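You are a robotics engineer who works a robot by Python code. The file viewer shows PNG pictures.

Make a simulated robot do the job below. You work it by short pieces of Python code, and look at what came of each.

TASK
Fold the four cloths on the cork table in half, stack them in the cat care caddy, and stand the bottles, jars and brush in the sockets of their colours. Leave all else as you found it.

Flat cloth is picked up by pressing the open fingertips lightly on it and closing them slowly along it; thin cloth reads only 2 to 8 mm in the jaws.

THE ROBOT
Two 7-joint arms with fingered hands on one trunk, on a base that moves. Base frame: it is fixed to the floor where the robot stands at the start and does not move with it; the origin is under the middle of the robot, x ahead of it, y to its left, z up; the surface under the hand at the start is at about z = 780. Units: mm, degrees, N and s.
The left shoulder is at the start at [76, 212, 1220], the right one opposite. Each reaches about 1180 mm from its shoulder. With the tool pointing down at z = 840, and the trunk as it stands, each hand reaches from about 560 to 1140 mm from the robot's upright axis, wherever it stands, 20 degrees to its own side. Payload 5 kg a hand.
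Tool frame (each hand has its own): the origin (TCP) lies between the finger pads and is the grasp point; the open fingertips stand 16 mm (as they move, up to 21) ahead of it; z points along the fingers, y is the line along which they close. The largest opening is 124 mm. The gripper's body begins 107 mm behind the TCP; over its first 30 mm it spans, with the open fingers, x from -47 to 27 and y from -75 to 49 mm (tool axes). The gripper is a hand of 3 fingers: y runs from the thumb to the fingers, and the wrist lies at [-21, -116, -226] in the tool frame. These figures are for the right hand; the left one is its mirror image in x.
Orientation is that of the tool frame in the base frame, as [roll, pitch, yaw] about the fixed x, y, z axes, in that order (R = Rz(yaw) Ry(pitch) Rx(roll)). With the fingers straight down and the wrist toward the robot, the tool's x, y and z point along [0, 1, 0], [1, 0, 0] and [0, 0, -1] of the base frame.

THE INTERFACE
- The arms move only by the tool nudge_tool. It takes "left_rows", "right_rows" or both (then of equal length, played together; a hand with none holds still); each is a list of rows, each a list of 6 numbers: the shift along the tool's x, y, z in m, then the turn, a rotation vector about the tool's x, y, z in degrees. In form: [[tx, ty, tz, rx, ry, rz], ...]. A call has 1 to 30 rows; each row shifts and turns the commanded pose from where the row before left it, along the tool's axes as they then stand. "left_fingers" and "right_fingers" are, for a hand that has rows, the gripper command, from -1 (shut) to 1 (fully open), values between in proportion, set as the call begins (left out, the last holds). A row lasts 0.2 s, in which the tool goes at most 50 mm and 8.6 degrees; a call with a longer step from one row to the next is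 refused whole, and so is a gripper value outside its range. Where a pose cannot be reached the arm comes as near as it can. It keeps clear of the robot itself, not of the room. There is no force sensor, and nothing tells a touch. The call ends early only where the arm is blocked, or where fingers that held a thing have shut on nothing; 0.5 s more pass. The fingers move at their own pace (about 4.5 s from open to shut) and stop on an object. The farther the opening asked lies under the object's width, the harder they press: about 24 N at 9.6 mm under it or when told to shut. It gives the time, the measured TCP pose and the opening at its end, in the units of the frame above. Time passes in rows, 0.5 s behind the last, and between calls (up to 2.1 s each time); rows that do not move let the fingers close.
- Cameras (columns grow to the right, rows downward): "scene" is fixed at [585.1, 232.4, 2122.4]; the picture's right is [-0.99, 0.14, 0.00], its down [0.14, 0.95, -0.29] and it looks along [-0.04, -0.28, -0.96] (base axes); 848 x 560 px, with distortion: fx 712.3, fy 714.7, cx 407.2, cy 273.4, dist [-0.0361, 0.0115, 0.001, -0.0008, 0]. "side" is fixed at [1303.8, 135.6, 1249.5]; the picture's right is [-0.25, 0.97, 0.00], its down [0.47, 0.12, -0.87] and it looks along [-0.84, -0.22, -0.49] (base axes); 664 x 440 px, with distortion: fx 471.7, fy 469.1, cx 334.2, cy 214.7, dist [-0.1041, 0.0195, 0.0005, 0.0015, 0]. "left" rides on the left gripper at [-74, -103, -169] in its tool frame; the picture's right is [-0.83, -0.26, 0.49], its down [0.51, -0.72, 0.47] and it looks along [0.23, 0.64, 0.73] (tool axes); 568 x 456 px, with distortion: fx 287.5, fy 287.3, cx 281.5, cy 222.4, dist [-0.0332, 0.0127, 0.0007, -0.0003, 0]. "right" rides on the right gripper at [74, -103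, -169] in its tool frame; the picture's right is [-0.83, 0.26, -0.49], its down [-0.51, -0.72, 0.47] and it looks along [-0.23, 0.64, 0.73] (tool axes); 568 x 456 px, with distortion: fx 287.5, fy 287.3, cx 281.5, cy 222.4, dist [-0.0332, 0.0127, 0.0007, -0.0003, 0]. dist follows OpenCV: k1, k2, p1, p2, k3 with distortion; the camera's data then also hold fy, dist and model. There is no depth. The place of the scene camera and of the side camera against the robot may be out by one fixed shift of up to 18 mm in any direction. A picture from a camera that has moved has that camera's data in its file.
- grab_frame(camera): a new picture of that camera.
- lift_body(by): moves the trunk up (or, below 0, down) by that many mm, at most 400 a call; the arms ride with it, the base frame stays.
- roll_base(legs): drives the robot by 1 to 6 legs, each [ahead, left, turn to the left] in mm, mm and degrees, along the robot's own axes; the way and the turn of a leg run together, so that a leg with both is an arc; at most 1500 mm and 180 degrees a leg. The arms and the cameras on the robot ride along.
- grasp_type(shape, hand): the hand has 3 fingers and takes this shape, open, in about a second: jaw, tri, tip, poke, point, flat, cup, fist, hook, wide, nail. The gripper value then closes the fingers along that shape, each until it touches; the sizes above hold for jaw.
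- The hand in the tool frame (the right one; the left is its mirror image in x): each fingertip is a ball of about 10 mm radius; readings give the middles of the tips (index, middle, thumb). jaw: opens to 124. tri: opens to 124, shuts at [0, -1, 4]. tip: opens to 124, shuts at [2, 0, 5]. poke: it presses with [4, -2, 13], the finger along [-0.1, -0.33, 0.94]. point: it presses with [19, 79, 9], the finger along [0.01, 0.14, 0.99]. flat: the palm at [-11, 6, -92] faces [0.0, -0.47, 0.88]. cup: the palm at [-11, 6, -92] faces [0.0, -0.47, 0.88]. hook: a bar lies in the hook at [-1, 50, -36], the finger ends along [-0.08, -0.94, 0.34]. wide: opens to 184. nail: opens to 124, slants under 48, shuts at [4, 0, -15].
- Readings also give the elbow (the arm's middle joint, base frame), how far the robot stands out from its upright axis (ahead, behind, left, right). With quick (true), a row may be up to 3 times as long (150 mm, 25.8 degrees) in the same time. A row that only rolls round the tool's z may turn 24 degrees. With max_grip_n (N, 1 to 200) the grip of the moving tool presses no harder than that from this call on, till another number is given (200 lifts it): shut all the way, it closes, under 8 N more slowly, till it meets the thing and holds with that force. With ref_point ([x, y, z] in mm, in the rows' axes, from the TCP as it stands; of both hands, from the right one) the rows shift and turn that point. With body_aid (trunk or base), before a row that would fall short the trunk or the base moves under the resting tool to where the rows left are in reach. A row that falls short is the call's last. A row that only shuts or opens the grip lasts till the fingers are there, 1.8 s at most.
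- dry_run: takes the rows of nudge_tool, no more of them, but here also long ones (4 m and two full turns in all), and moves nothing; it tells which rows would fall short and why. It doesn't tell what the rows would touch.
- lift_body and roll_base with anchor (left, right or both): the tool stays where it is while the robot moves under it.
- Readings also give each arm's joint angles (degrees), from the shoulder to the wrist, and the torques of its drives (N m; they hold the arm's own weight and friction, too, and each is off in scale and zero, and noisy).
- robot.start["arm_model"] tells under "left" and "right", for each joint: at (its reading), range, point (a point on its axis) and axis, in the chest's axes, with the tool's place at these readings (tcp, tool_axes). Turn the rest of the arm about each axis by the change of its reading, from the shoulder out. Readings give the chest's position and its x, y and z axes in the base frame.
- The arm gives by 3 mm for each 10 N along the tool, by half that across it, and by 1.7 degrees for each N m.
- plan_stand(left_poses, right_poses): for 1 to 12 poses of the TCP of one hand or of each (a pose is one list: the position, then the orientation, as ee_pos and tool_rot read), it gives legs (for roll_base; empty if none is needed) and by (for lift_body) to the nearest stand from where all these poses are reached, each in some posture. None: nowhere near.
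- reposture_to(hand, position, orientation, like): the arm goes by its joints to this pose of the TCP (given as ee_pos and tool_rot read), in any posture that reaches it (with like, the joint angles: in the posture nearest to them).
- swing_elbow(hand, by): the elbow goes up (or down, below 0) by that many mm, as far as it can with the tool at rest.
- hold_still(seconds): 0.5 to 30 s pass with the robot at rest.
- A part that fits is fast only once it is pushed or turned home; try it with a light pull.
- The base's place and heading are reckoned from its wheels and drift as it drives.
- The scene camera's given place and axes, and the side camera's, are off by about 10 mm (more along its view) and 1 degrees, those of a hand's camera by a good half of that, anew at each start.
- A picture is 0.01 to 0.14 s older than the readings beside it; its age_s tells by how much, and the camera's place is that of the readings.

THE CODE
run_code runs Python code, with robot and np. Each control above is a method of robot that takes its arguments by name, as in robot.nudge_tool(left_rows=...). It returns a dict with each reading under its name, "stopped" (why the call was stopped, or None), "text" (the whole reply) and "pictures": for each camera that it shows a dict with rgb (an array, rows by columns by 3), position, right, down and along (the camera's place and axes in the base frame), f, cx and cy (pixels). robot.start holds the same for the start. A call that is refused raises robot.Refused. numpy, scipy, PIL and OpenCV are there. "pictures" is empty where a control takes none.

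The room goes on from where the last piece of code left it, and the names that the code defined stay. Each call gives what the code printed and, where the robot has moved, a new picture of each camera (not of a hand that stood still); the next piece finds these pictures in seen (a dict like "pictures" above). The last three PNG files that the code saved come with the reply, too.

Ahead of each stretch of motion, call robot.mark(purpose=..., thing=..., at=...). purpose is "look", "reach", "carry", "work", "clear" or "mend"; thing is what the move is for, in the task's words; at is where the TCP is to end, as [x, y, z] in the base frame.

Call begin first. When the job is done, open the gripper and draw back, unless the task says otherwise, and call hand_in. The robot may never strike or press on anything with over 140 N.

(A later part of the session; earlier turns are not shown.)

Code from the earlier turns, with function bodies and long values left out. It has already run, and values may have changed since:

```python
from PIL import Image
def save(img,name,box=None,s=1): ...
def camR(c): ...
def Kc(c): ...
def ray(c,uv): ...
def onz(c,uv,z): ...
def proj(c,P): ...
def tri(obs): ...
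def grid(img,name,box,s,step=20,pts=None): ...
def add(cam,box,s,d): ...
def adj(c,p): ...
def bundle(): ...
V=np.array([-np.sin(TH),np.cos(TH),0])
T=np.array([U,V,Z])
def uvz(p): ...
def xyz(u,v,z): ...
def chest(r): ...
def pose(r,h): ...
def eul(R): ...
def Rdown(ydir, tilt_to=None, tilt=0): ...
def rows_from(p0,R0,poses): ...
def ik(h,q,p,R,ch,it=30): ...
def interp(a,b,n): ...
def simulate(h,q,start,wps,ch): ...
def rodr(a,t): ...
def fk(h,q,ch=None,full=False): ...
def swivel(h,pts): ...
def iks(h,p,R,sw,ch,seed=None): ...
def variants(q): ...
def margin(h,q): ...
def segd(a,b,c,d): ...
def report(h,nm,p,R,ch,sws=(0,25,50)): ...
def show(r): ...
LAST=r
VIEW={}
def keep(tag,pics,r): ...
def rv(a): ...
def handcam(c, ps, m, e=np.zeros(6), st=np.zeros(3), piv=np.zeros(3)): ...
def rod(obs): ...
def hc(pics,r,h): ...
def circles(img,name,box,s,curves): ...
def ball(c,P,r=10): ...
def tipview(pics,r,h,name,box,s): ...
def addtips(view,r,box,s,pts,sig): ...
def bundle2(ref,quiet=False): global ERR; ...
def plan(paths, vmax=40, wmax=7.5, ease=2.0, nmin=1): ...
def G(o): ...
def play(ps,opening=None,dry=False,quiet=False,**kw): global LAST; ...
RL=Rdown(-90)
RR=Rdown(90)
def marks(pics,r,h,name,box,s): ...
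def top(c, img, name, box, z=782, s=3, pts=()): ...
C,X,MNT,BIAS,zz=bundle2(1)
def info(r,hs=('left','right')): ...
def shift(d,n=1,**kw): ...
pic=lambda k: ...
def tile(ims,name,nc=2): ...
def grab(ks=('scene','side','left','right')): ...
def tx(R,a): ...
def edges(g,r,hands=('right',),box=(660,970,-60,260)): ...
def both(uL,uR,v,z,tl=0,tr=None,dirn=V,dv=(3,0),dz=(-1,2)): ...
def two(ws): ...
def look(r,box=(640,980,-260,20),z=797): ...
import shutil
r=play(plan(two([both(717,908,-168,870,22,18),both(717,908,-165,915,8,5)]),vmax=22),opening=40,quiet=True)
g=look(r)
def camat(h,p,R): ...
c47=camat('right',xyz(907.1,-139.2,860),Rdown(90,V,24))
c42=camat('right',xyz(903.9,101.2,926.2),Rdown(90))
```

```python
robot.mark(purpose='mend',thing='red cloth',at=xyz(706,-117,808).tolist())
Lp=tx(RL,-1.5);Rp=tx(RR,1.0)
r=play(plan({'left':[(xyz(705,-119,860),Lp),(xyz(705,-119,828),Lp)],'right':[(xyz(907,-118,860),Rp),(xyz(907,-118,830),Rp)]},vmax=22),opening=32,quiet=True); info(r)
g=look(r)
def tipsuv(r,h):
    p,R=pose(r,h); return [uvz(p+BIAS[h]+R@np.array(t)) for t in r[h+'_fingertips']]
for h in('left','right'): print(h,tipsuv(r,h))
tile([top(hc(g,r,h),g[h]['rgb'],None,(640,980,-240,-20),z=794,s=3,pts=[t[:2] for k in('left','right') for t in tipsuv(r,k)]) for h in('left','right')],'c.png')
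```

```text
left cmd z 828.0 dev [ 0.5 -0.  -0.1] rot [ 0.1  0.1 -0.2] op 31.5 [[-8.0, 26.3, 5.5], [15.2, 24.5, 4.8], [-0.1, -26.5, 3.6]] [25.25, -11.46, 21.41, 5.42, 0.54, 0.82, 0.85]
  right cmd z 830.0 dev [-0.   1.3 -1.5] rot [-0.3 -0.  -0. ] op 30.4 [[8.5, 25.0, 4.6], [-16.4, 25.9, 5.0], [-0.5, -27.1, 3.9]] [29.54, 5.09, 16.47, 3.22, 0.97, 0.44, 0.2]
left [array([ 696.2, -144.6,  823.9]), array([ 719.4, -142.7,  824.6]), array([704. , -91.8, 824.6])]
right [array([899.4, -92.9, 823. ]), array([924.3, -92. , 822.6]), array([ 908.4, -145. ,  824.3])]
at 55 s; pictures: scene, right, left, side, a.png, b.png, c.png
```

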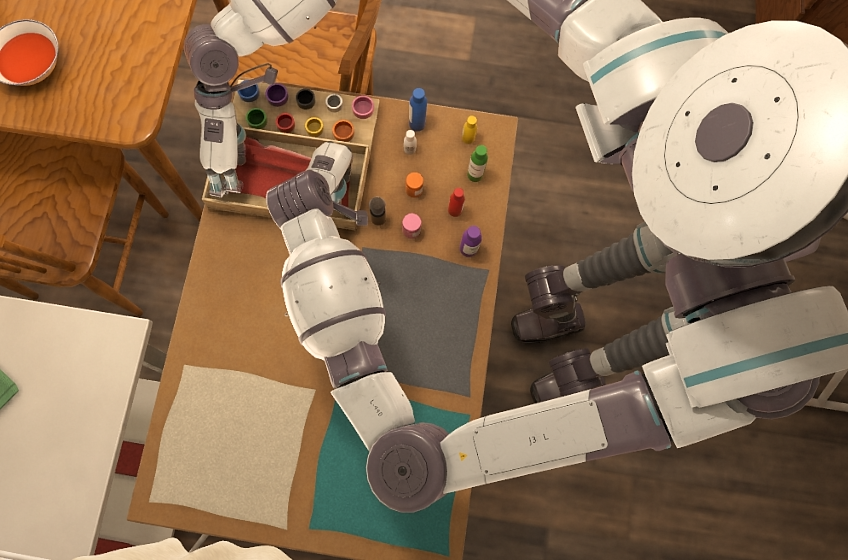

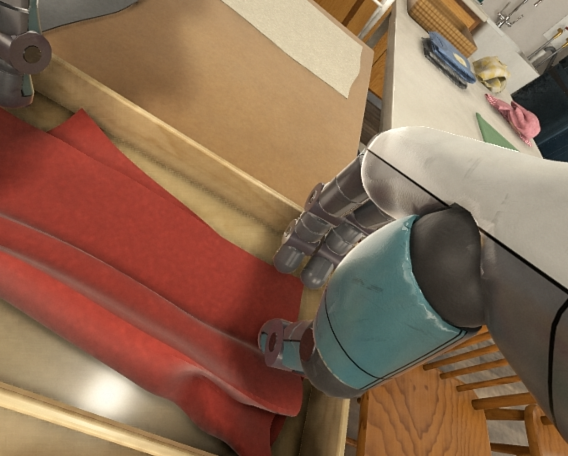

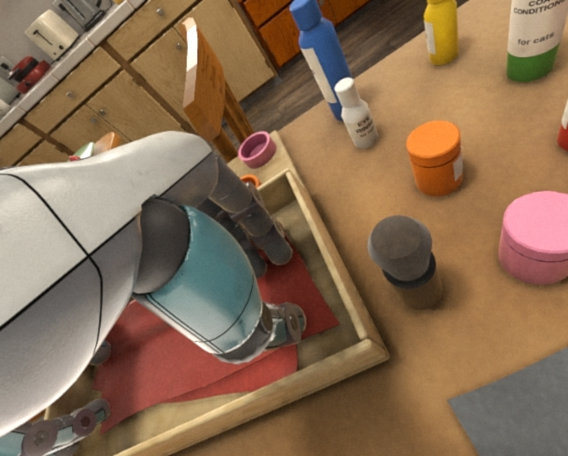

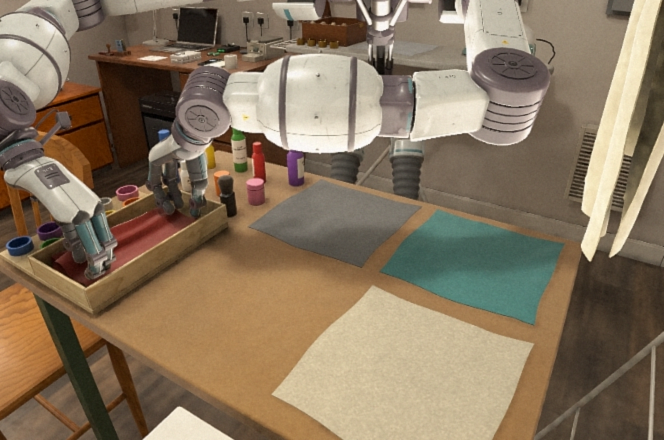

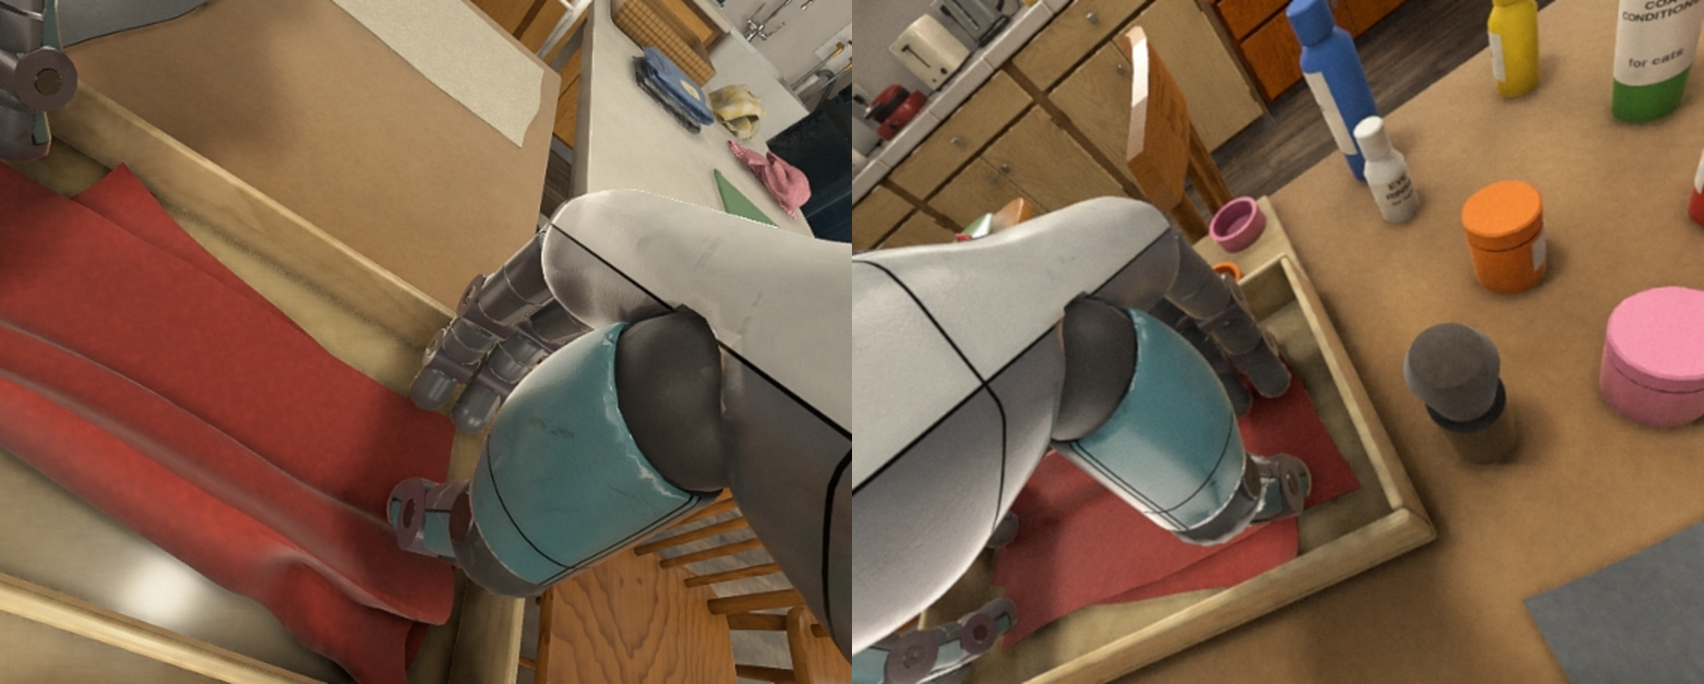

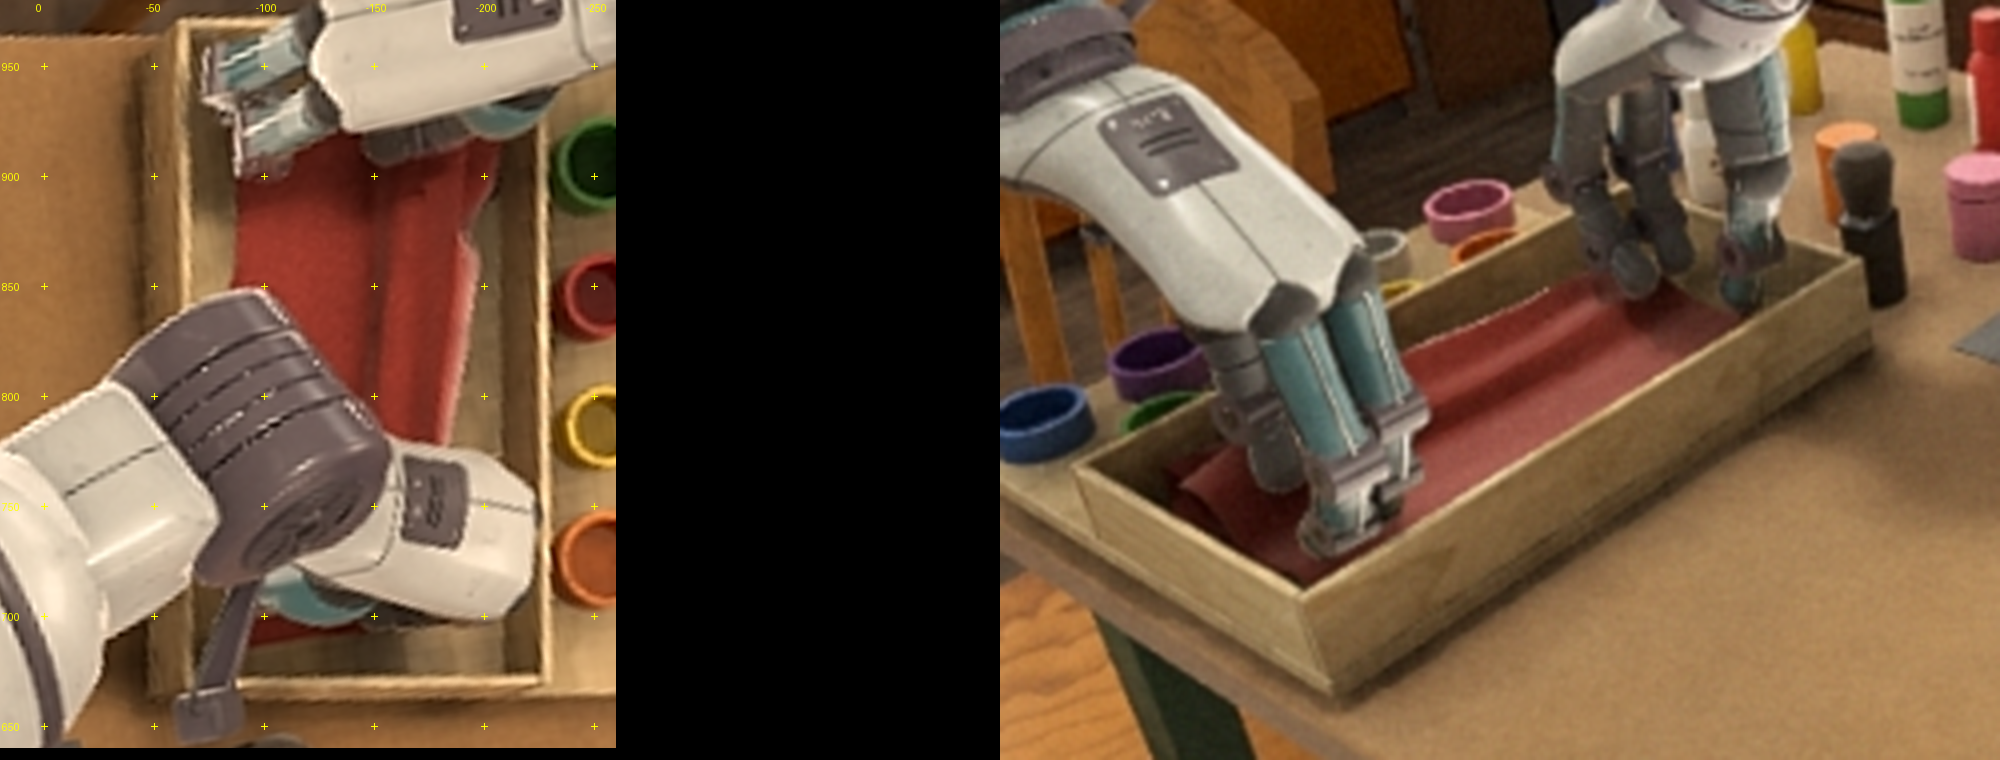

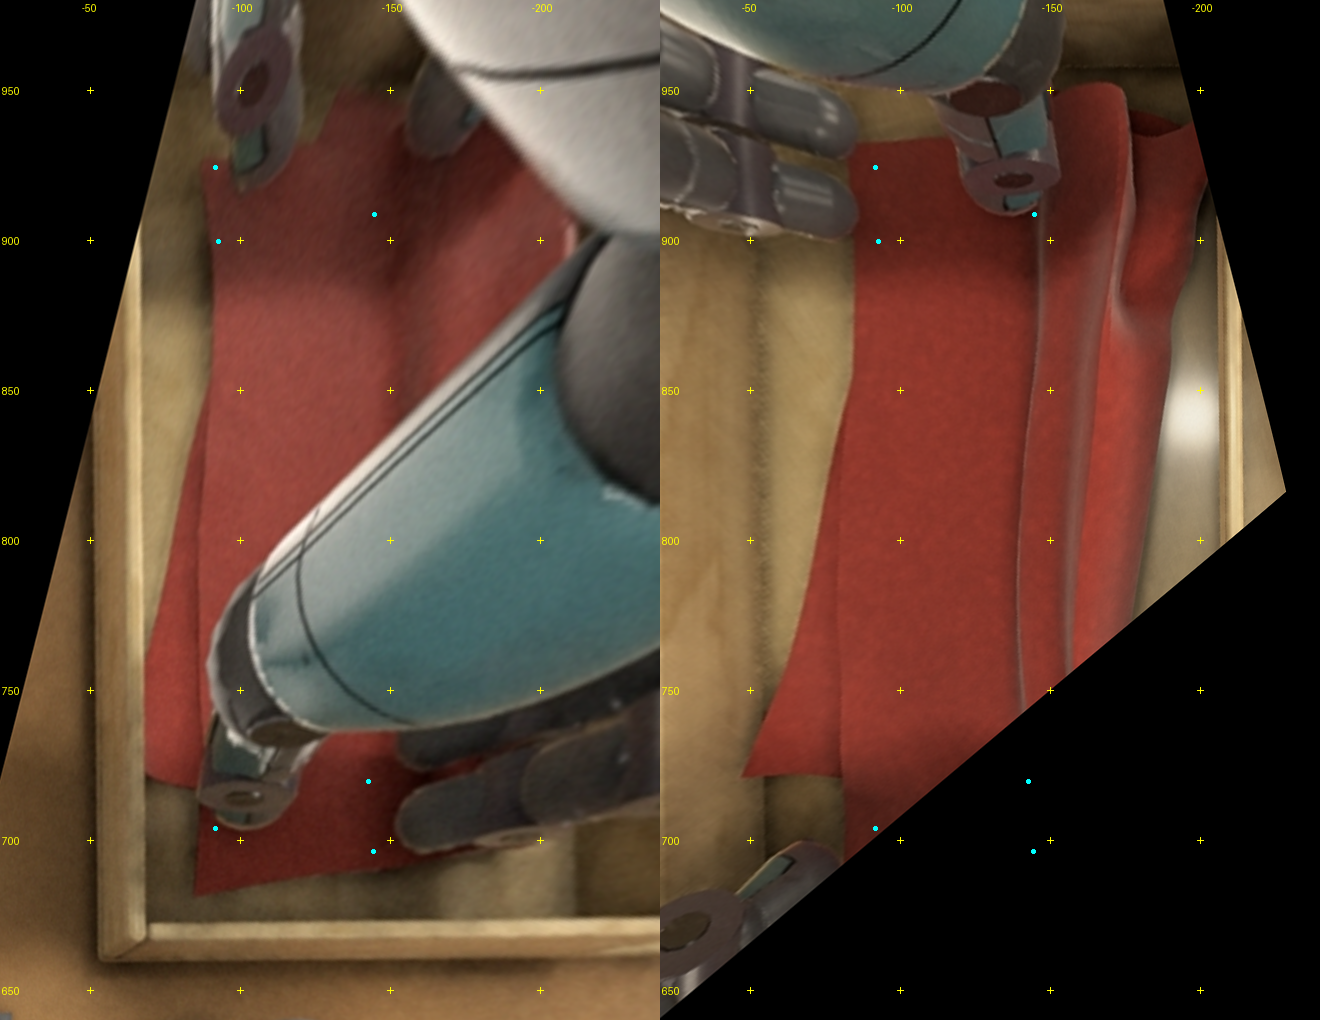

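```python
r=play(plan({'left':[(xyz(705,-119.5,806),Lp)],'right':[(xyz(907,-118,808),Rp)]},vmax=8),quiet=True); info(r)
```

```text
left cmd z 806.0 dev [0.2 0.1 2.7] rot [ 0.3  0.1 -0.2] op 31.9 [[-8.0, 26.3, 5.5], [15.2, 24.7, 4.2], [-0.1, -26.5, 3.6]] [23.77, -11.71, 18.52, 4.85, 0.22, 0.39, 0.72]
  right cmd z 808.0 dev [0.5 2.1 3.4] rot [-0.5 -0.2  0. ] op 30.8 [[7.7, 23.9, 5.4], [-16.4, 25.9, 5.0], [-0.5, -27.1, 3.9]] [23.47, 5.95, 12.2, 2.19, 0.12, 0.19, 0.0]
at 57 s; pictures: scene, right, left, side
```

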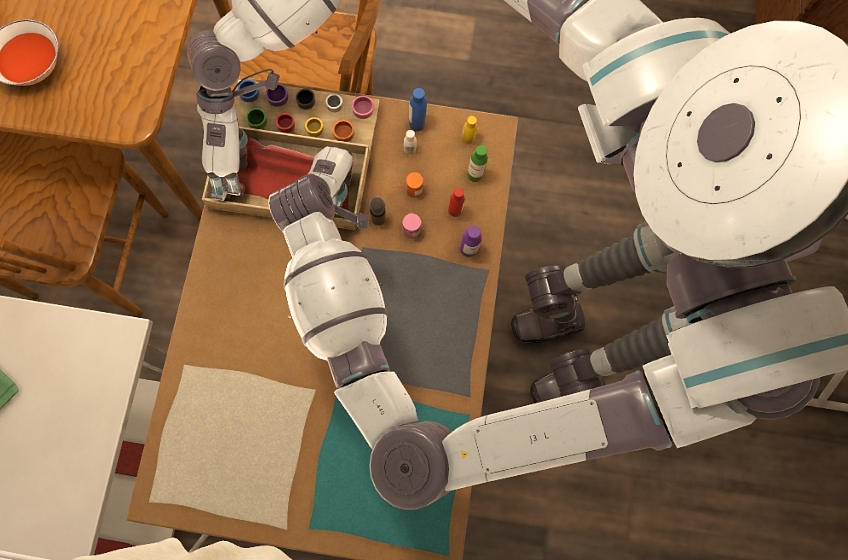

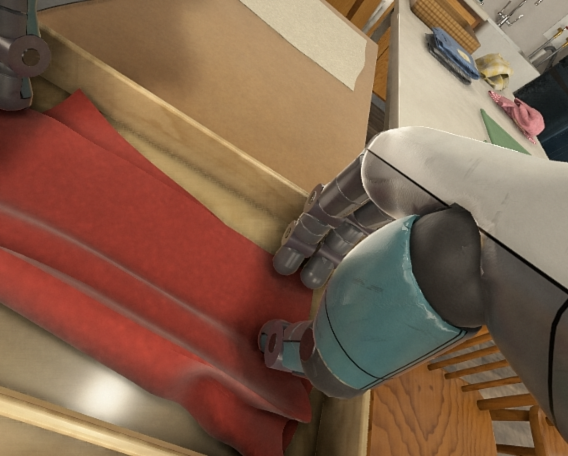

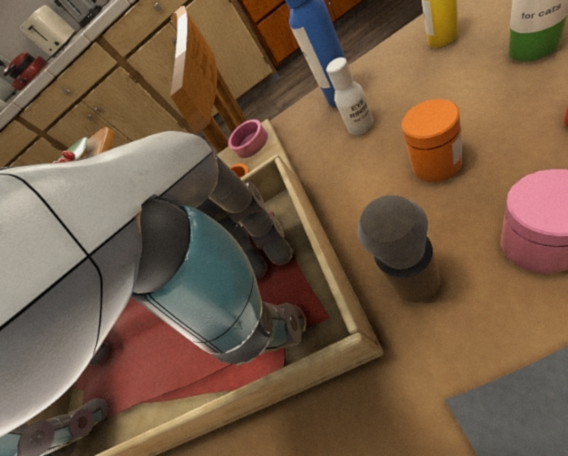

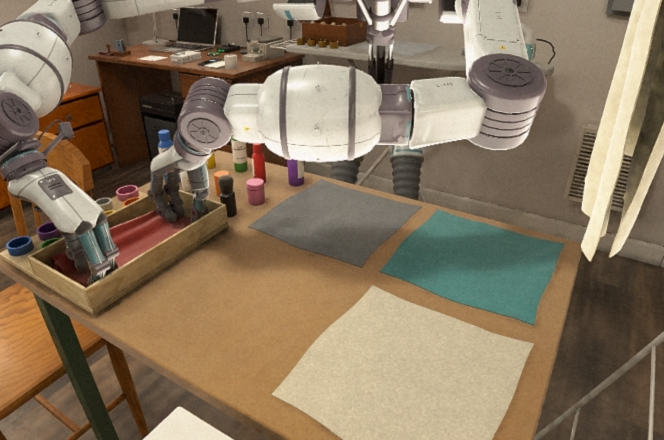

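```python
robot.mark(purpose='mend',thing='red cloth',at=xyz(705,-119,808).tolist())
try:
    r=play({'left':[(xyz(705,-119.5,805),Lp)]*6,'right':[(xyz(907,-118,808),tx(RR,0))]*6},opening=0,quiet=True)
except RuntimeError as e: print(e)
r=LAST; info(r)
g=look(r)
tile([Image.fromarray(g['left']['rgb']).crop((180,200,400,420)).resize((770,770),Image.LANCZOS),Image.fromarray(g['right']['rgb']).crop((160,200,380,420)).resize((770,770),Image.LANCZOS)],'c.png')
```

```text
left cmd z 805.0 dev [0.8 1.2 4.6] rot [ 0.4  0.2 -0.2] op 0.0 [[-9.3, 3.4, 4.8], [16.0, 3.8, 4.4], [1.4, -14.7, 5.1]] [20.8, -11.72, 16.73, 3.96, 0.08, 0.37, 0.61]
  right cmd z 808.0 dev [0.8 3.3 4.2] rot [-0.3 -0.2  0.2] op 0.0 [[9.0, 8.1, 6.0], [-15.8, 6.7, 5.6], [0.4, -12.3, 4.5]] [23.63, 6.88, 10.88, 1.68, -0.22, -0.32, 0.08]
at 59 s; pictures: scene, right, left, side, a.png, b.png, c.png
```

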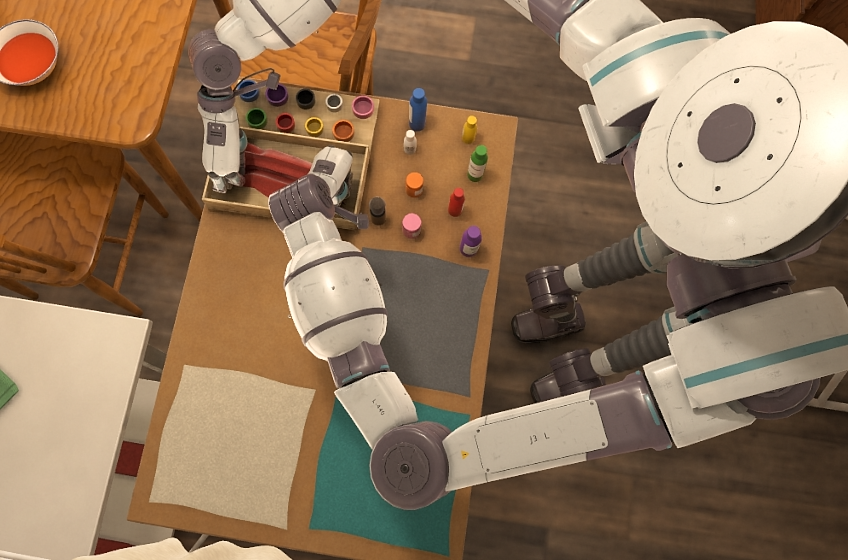

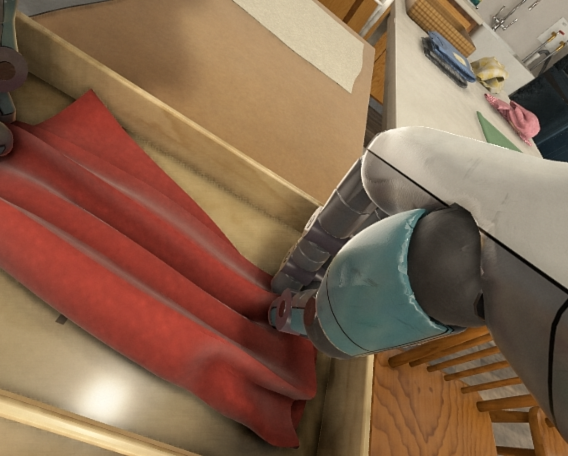

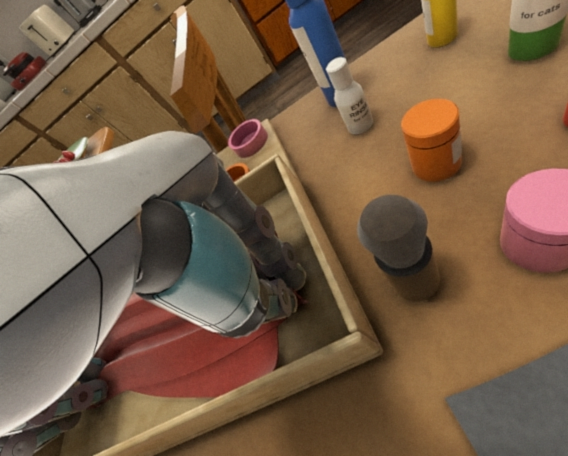

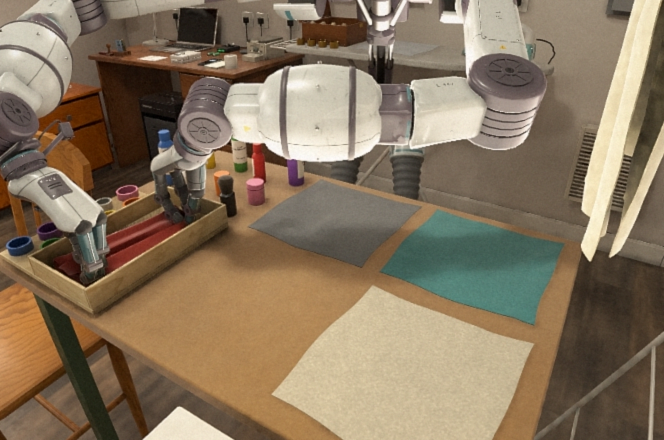

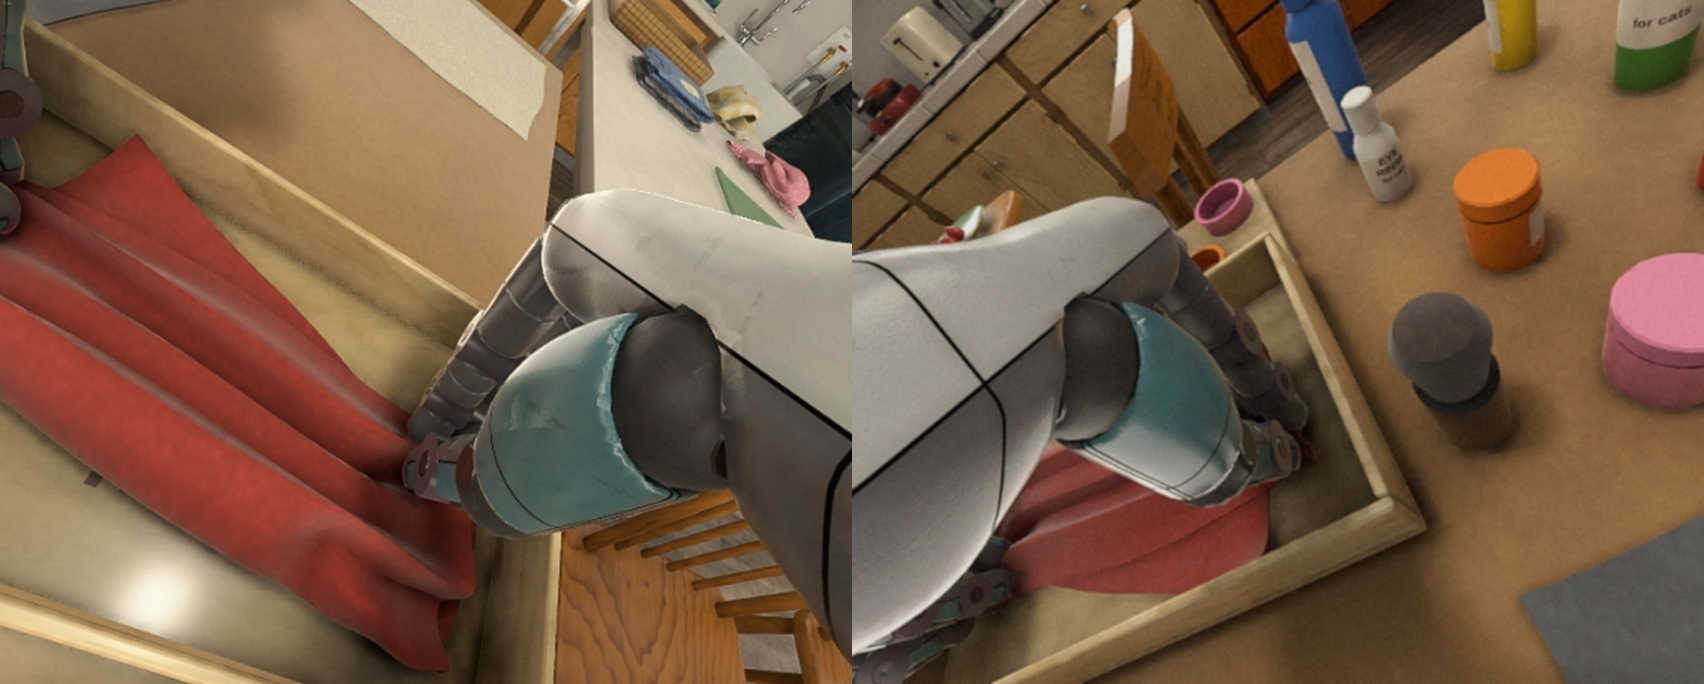

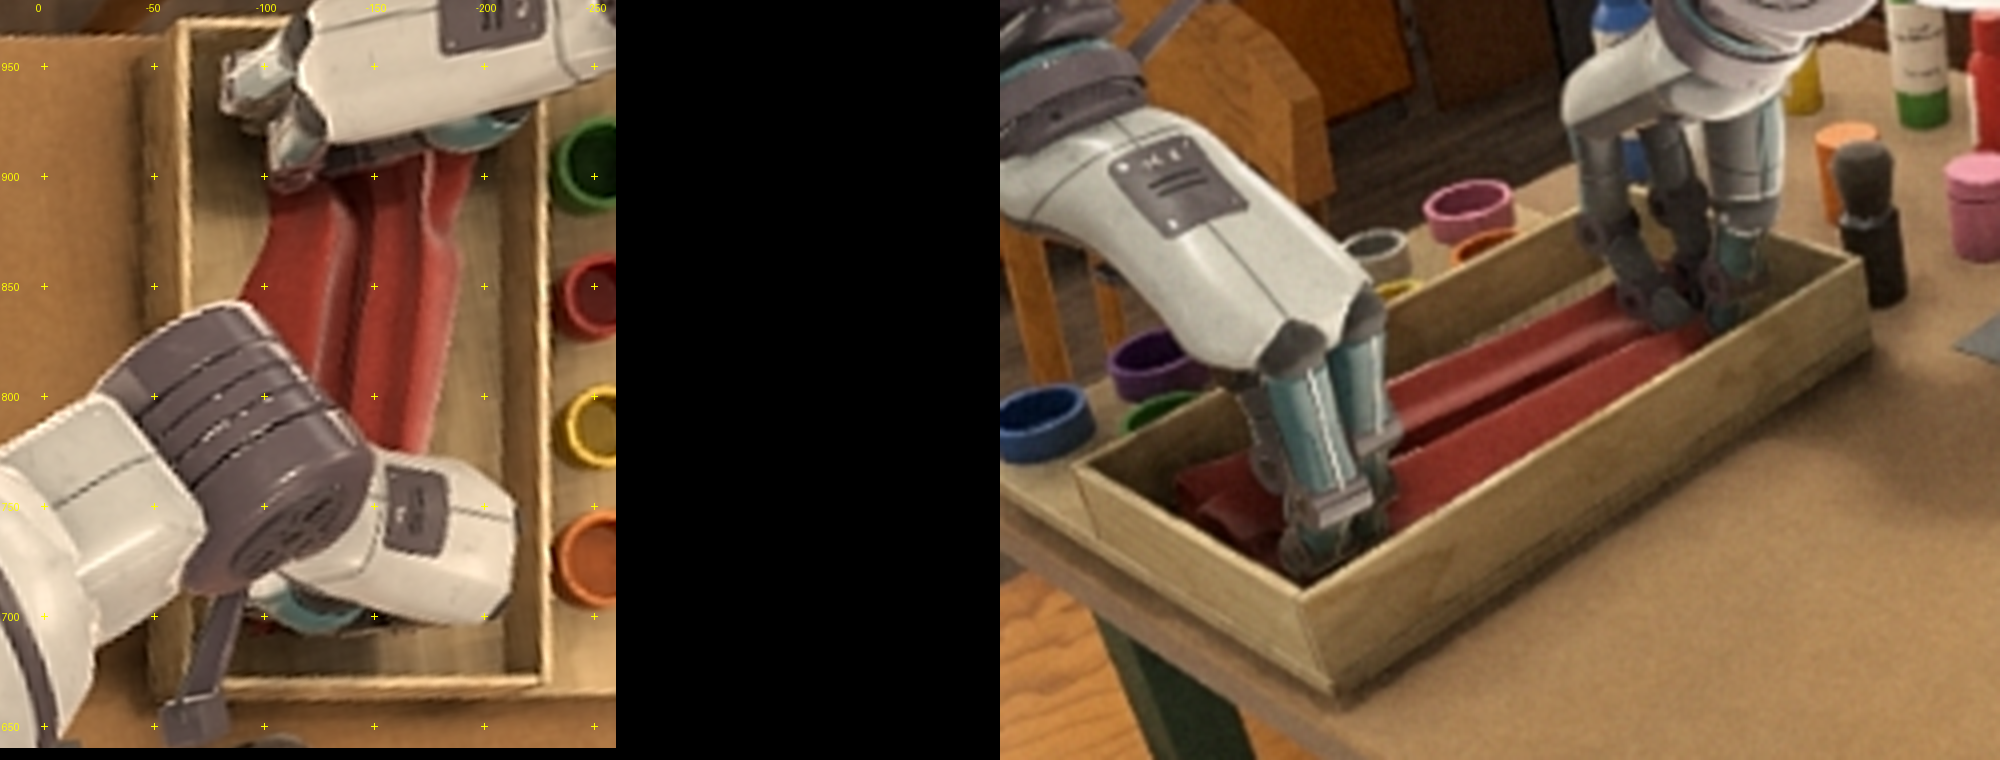

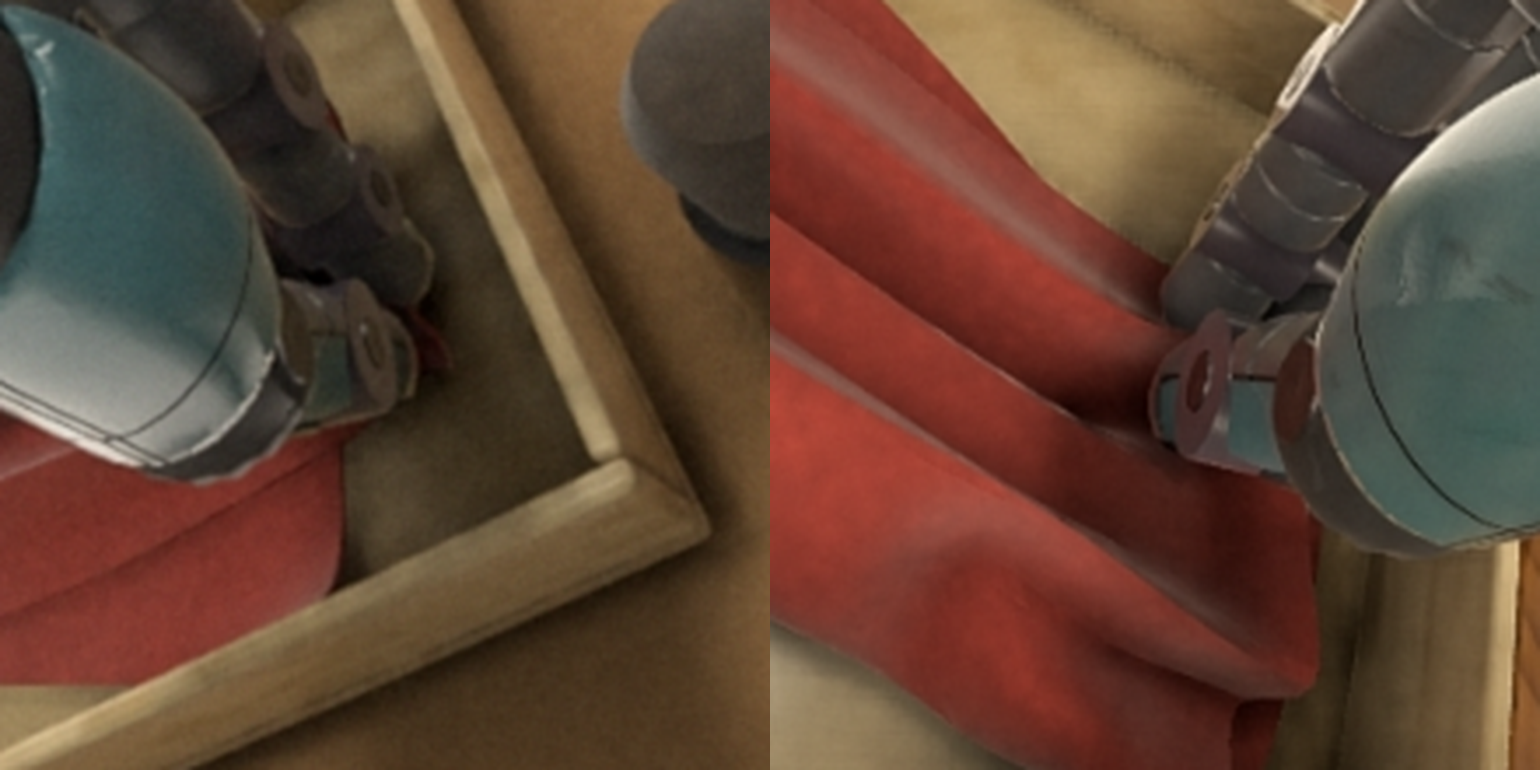

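```python
robot.mark(purpose='mend',thing='red cloth',at=xyz(705,-122,870).tolist())
try:
    r=play(plan({'left':[(xyz(705,-122,870),RL)],'right':[(xyz(907,-120,872),RR)]},vmax=12),quiet=True)
except RuntimeError as e: print(e)
r=LAST; info(r)
g=look(r)
```

```text
left cmd z 870.0 dev [ 0.6  0.3 -0.8] rot [-0.3  0.  -0.1] op 0.0 [[-8.9, 0.1, 5.1], [16.6, 2.9, 5.4], [3.4, -10.5, 3.6]] [25.78, -11.25, 21.23, 4.04, 0.72, 0.71, 0.73]
  right cmd z 872.0 dev [ 0.   1.4 -1.1] rot [-0.1 -0.1 -0. ] op 0.0 [[5.2, 8.5, 6.4], [-15.9, 4.7, 3.8], [-0.1, -9.9, 5.2]] [28.38, 3.3, 16.55, 2.17, 1.13, 0.43, 0.17]
at 61 s; pictures: scene, right, left, side, a.png, b.png
```

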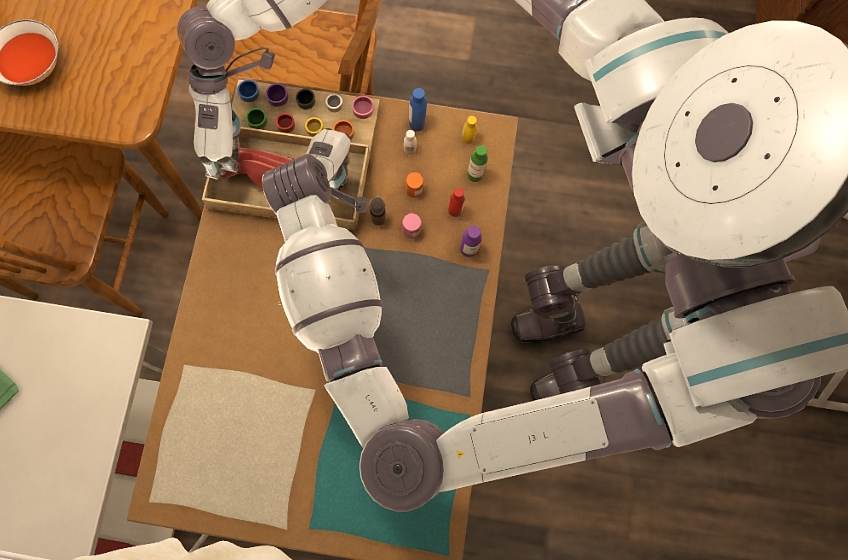

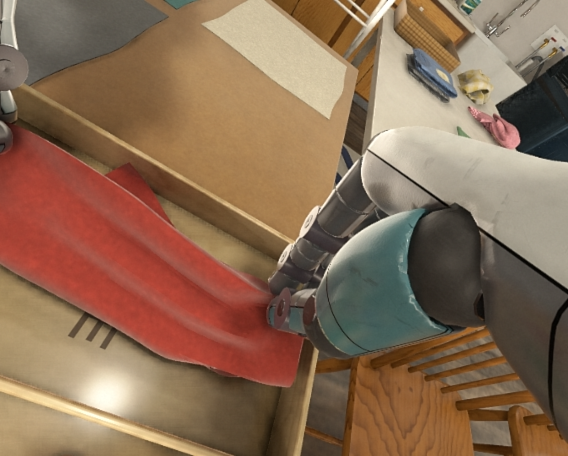

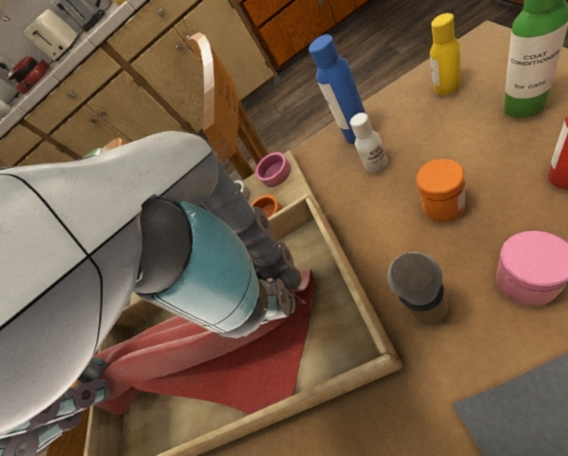

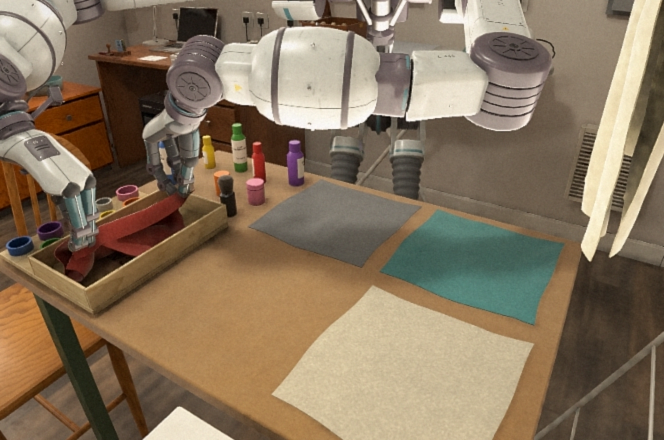

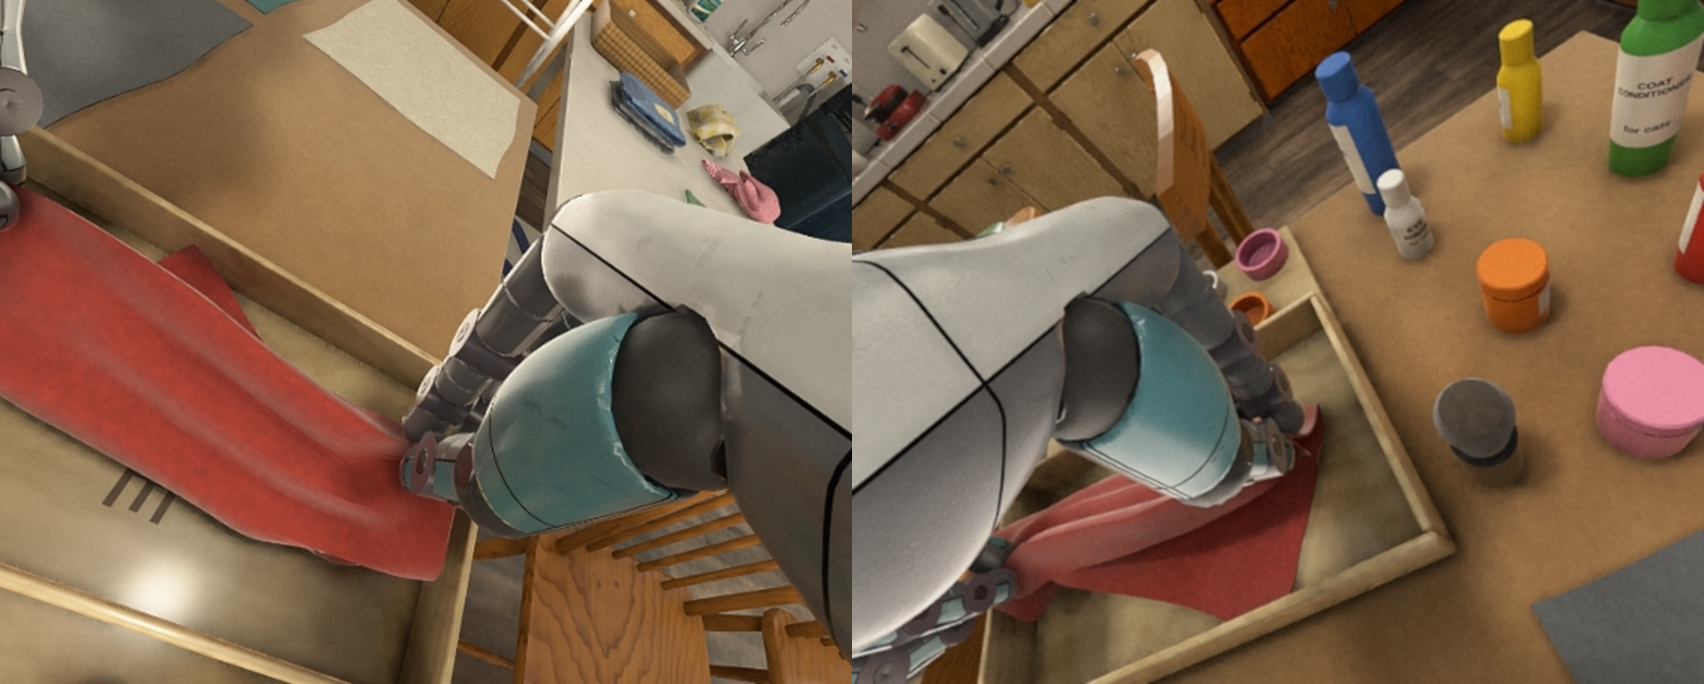

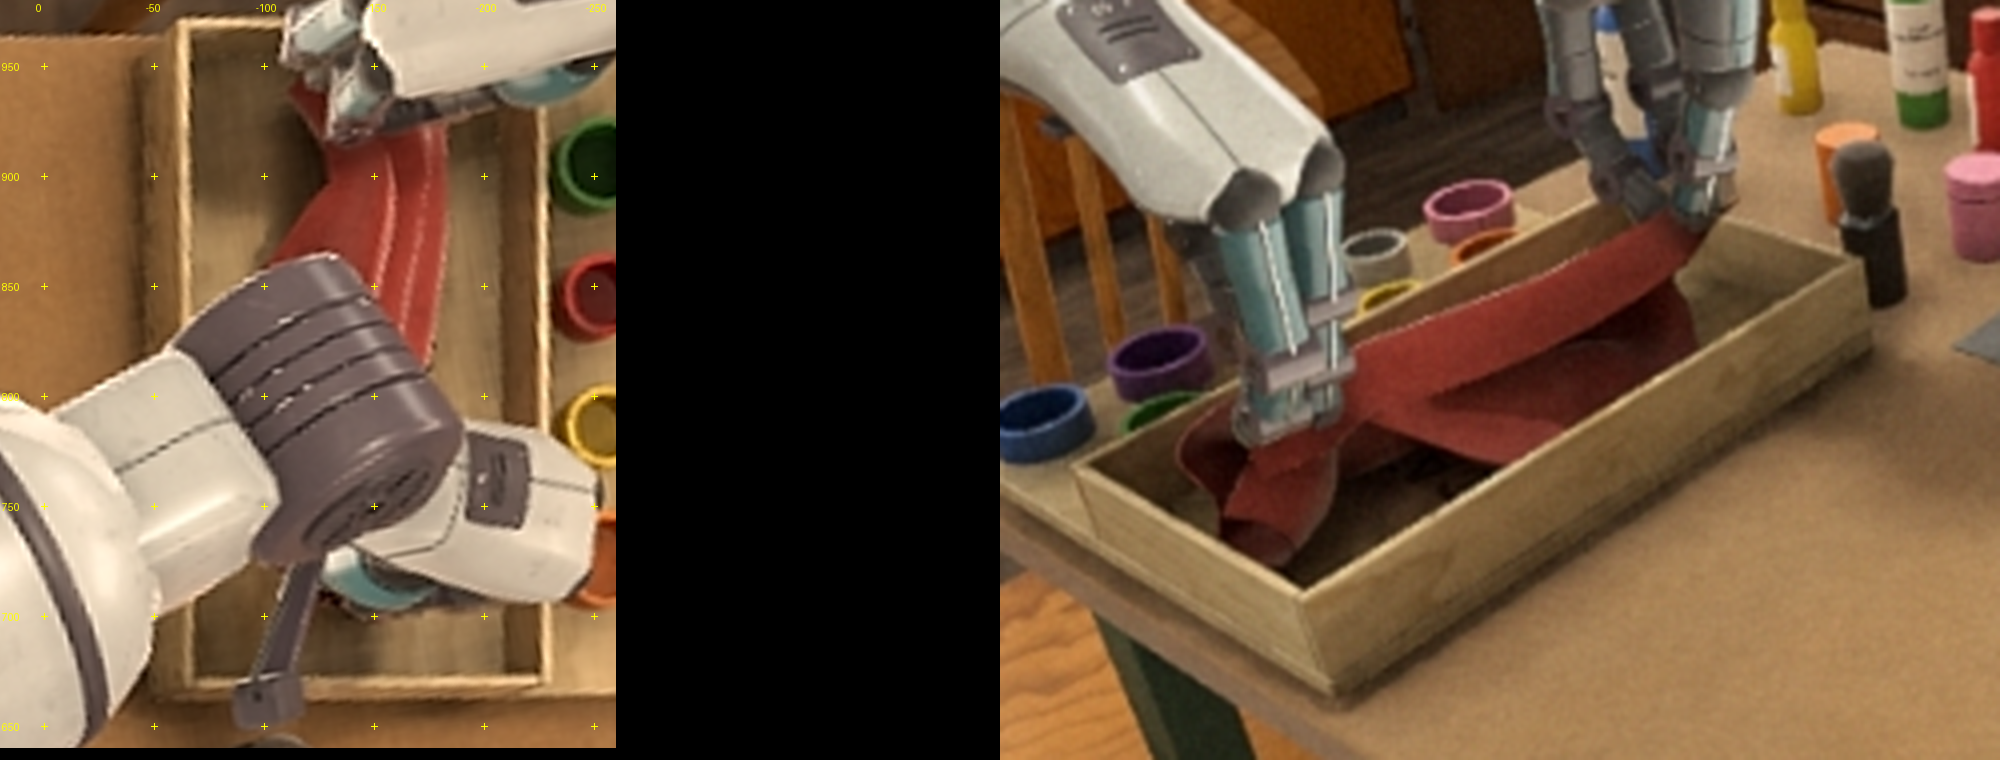

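```python
robot.mark(purpose='mend',thing='red cloth',at=xyz(705,-110,985).tolist())
try:
    r=play(plan({'left':[(xyz(704,-105,985),RL)],'right':[(xyz(909,-105,987),RR)]},vmax=25),quiet=True)
except RuntimeError as e: print(e)
r=LAST; info(r)
def look2(r,sbox=(0,100,260,330)):
    g=grab()
    tile([Image.fromarray(g['right']['rgb']).crop((0,80,400,456)).resize((800,752),Image.LANCZOS),Image.fromarray(g['left']['rgb']).crop((60,120,460,456)).resize((800,672),Image.LANCZOS)],'a.png')
    save(g['side']['rgb'],'b.png',sbox,4)
    return g
g=look2(r)
```

```text
left cmd z 985.0 dev [ 1.2  0.4 -0.3] rot [-0.3  0.  -0.1] op 0.0 [[-8.9, 0.1, 5.1], [16.6, 2.9, 5.4], [3.4, -10.5, 3.6]] [25.71, -10.56, 22.2, 2.2, 0.82, 0.56, 0.75]
  right cmd z 987.0 dev [ 0.5  1.2 -1.6] rot [-0.  -0.1 -0.1] op 0.0 [[5.2, 8.5, 6.4], [-15.9, 4.7, 3.8], [-0.1, -9.9, 5.2]] [28.77, -0.45, 17.34, 1.02, 0.84, 0.85, 0.09]
at 64 s; pictures: scene, right, left, side, a.png, b.png
```

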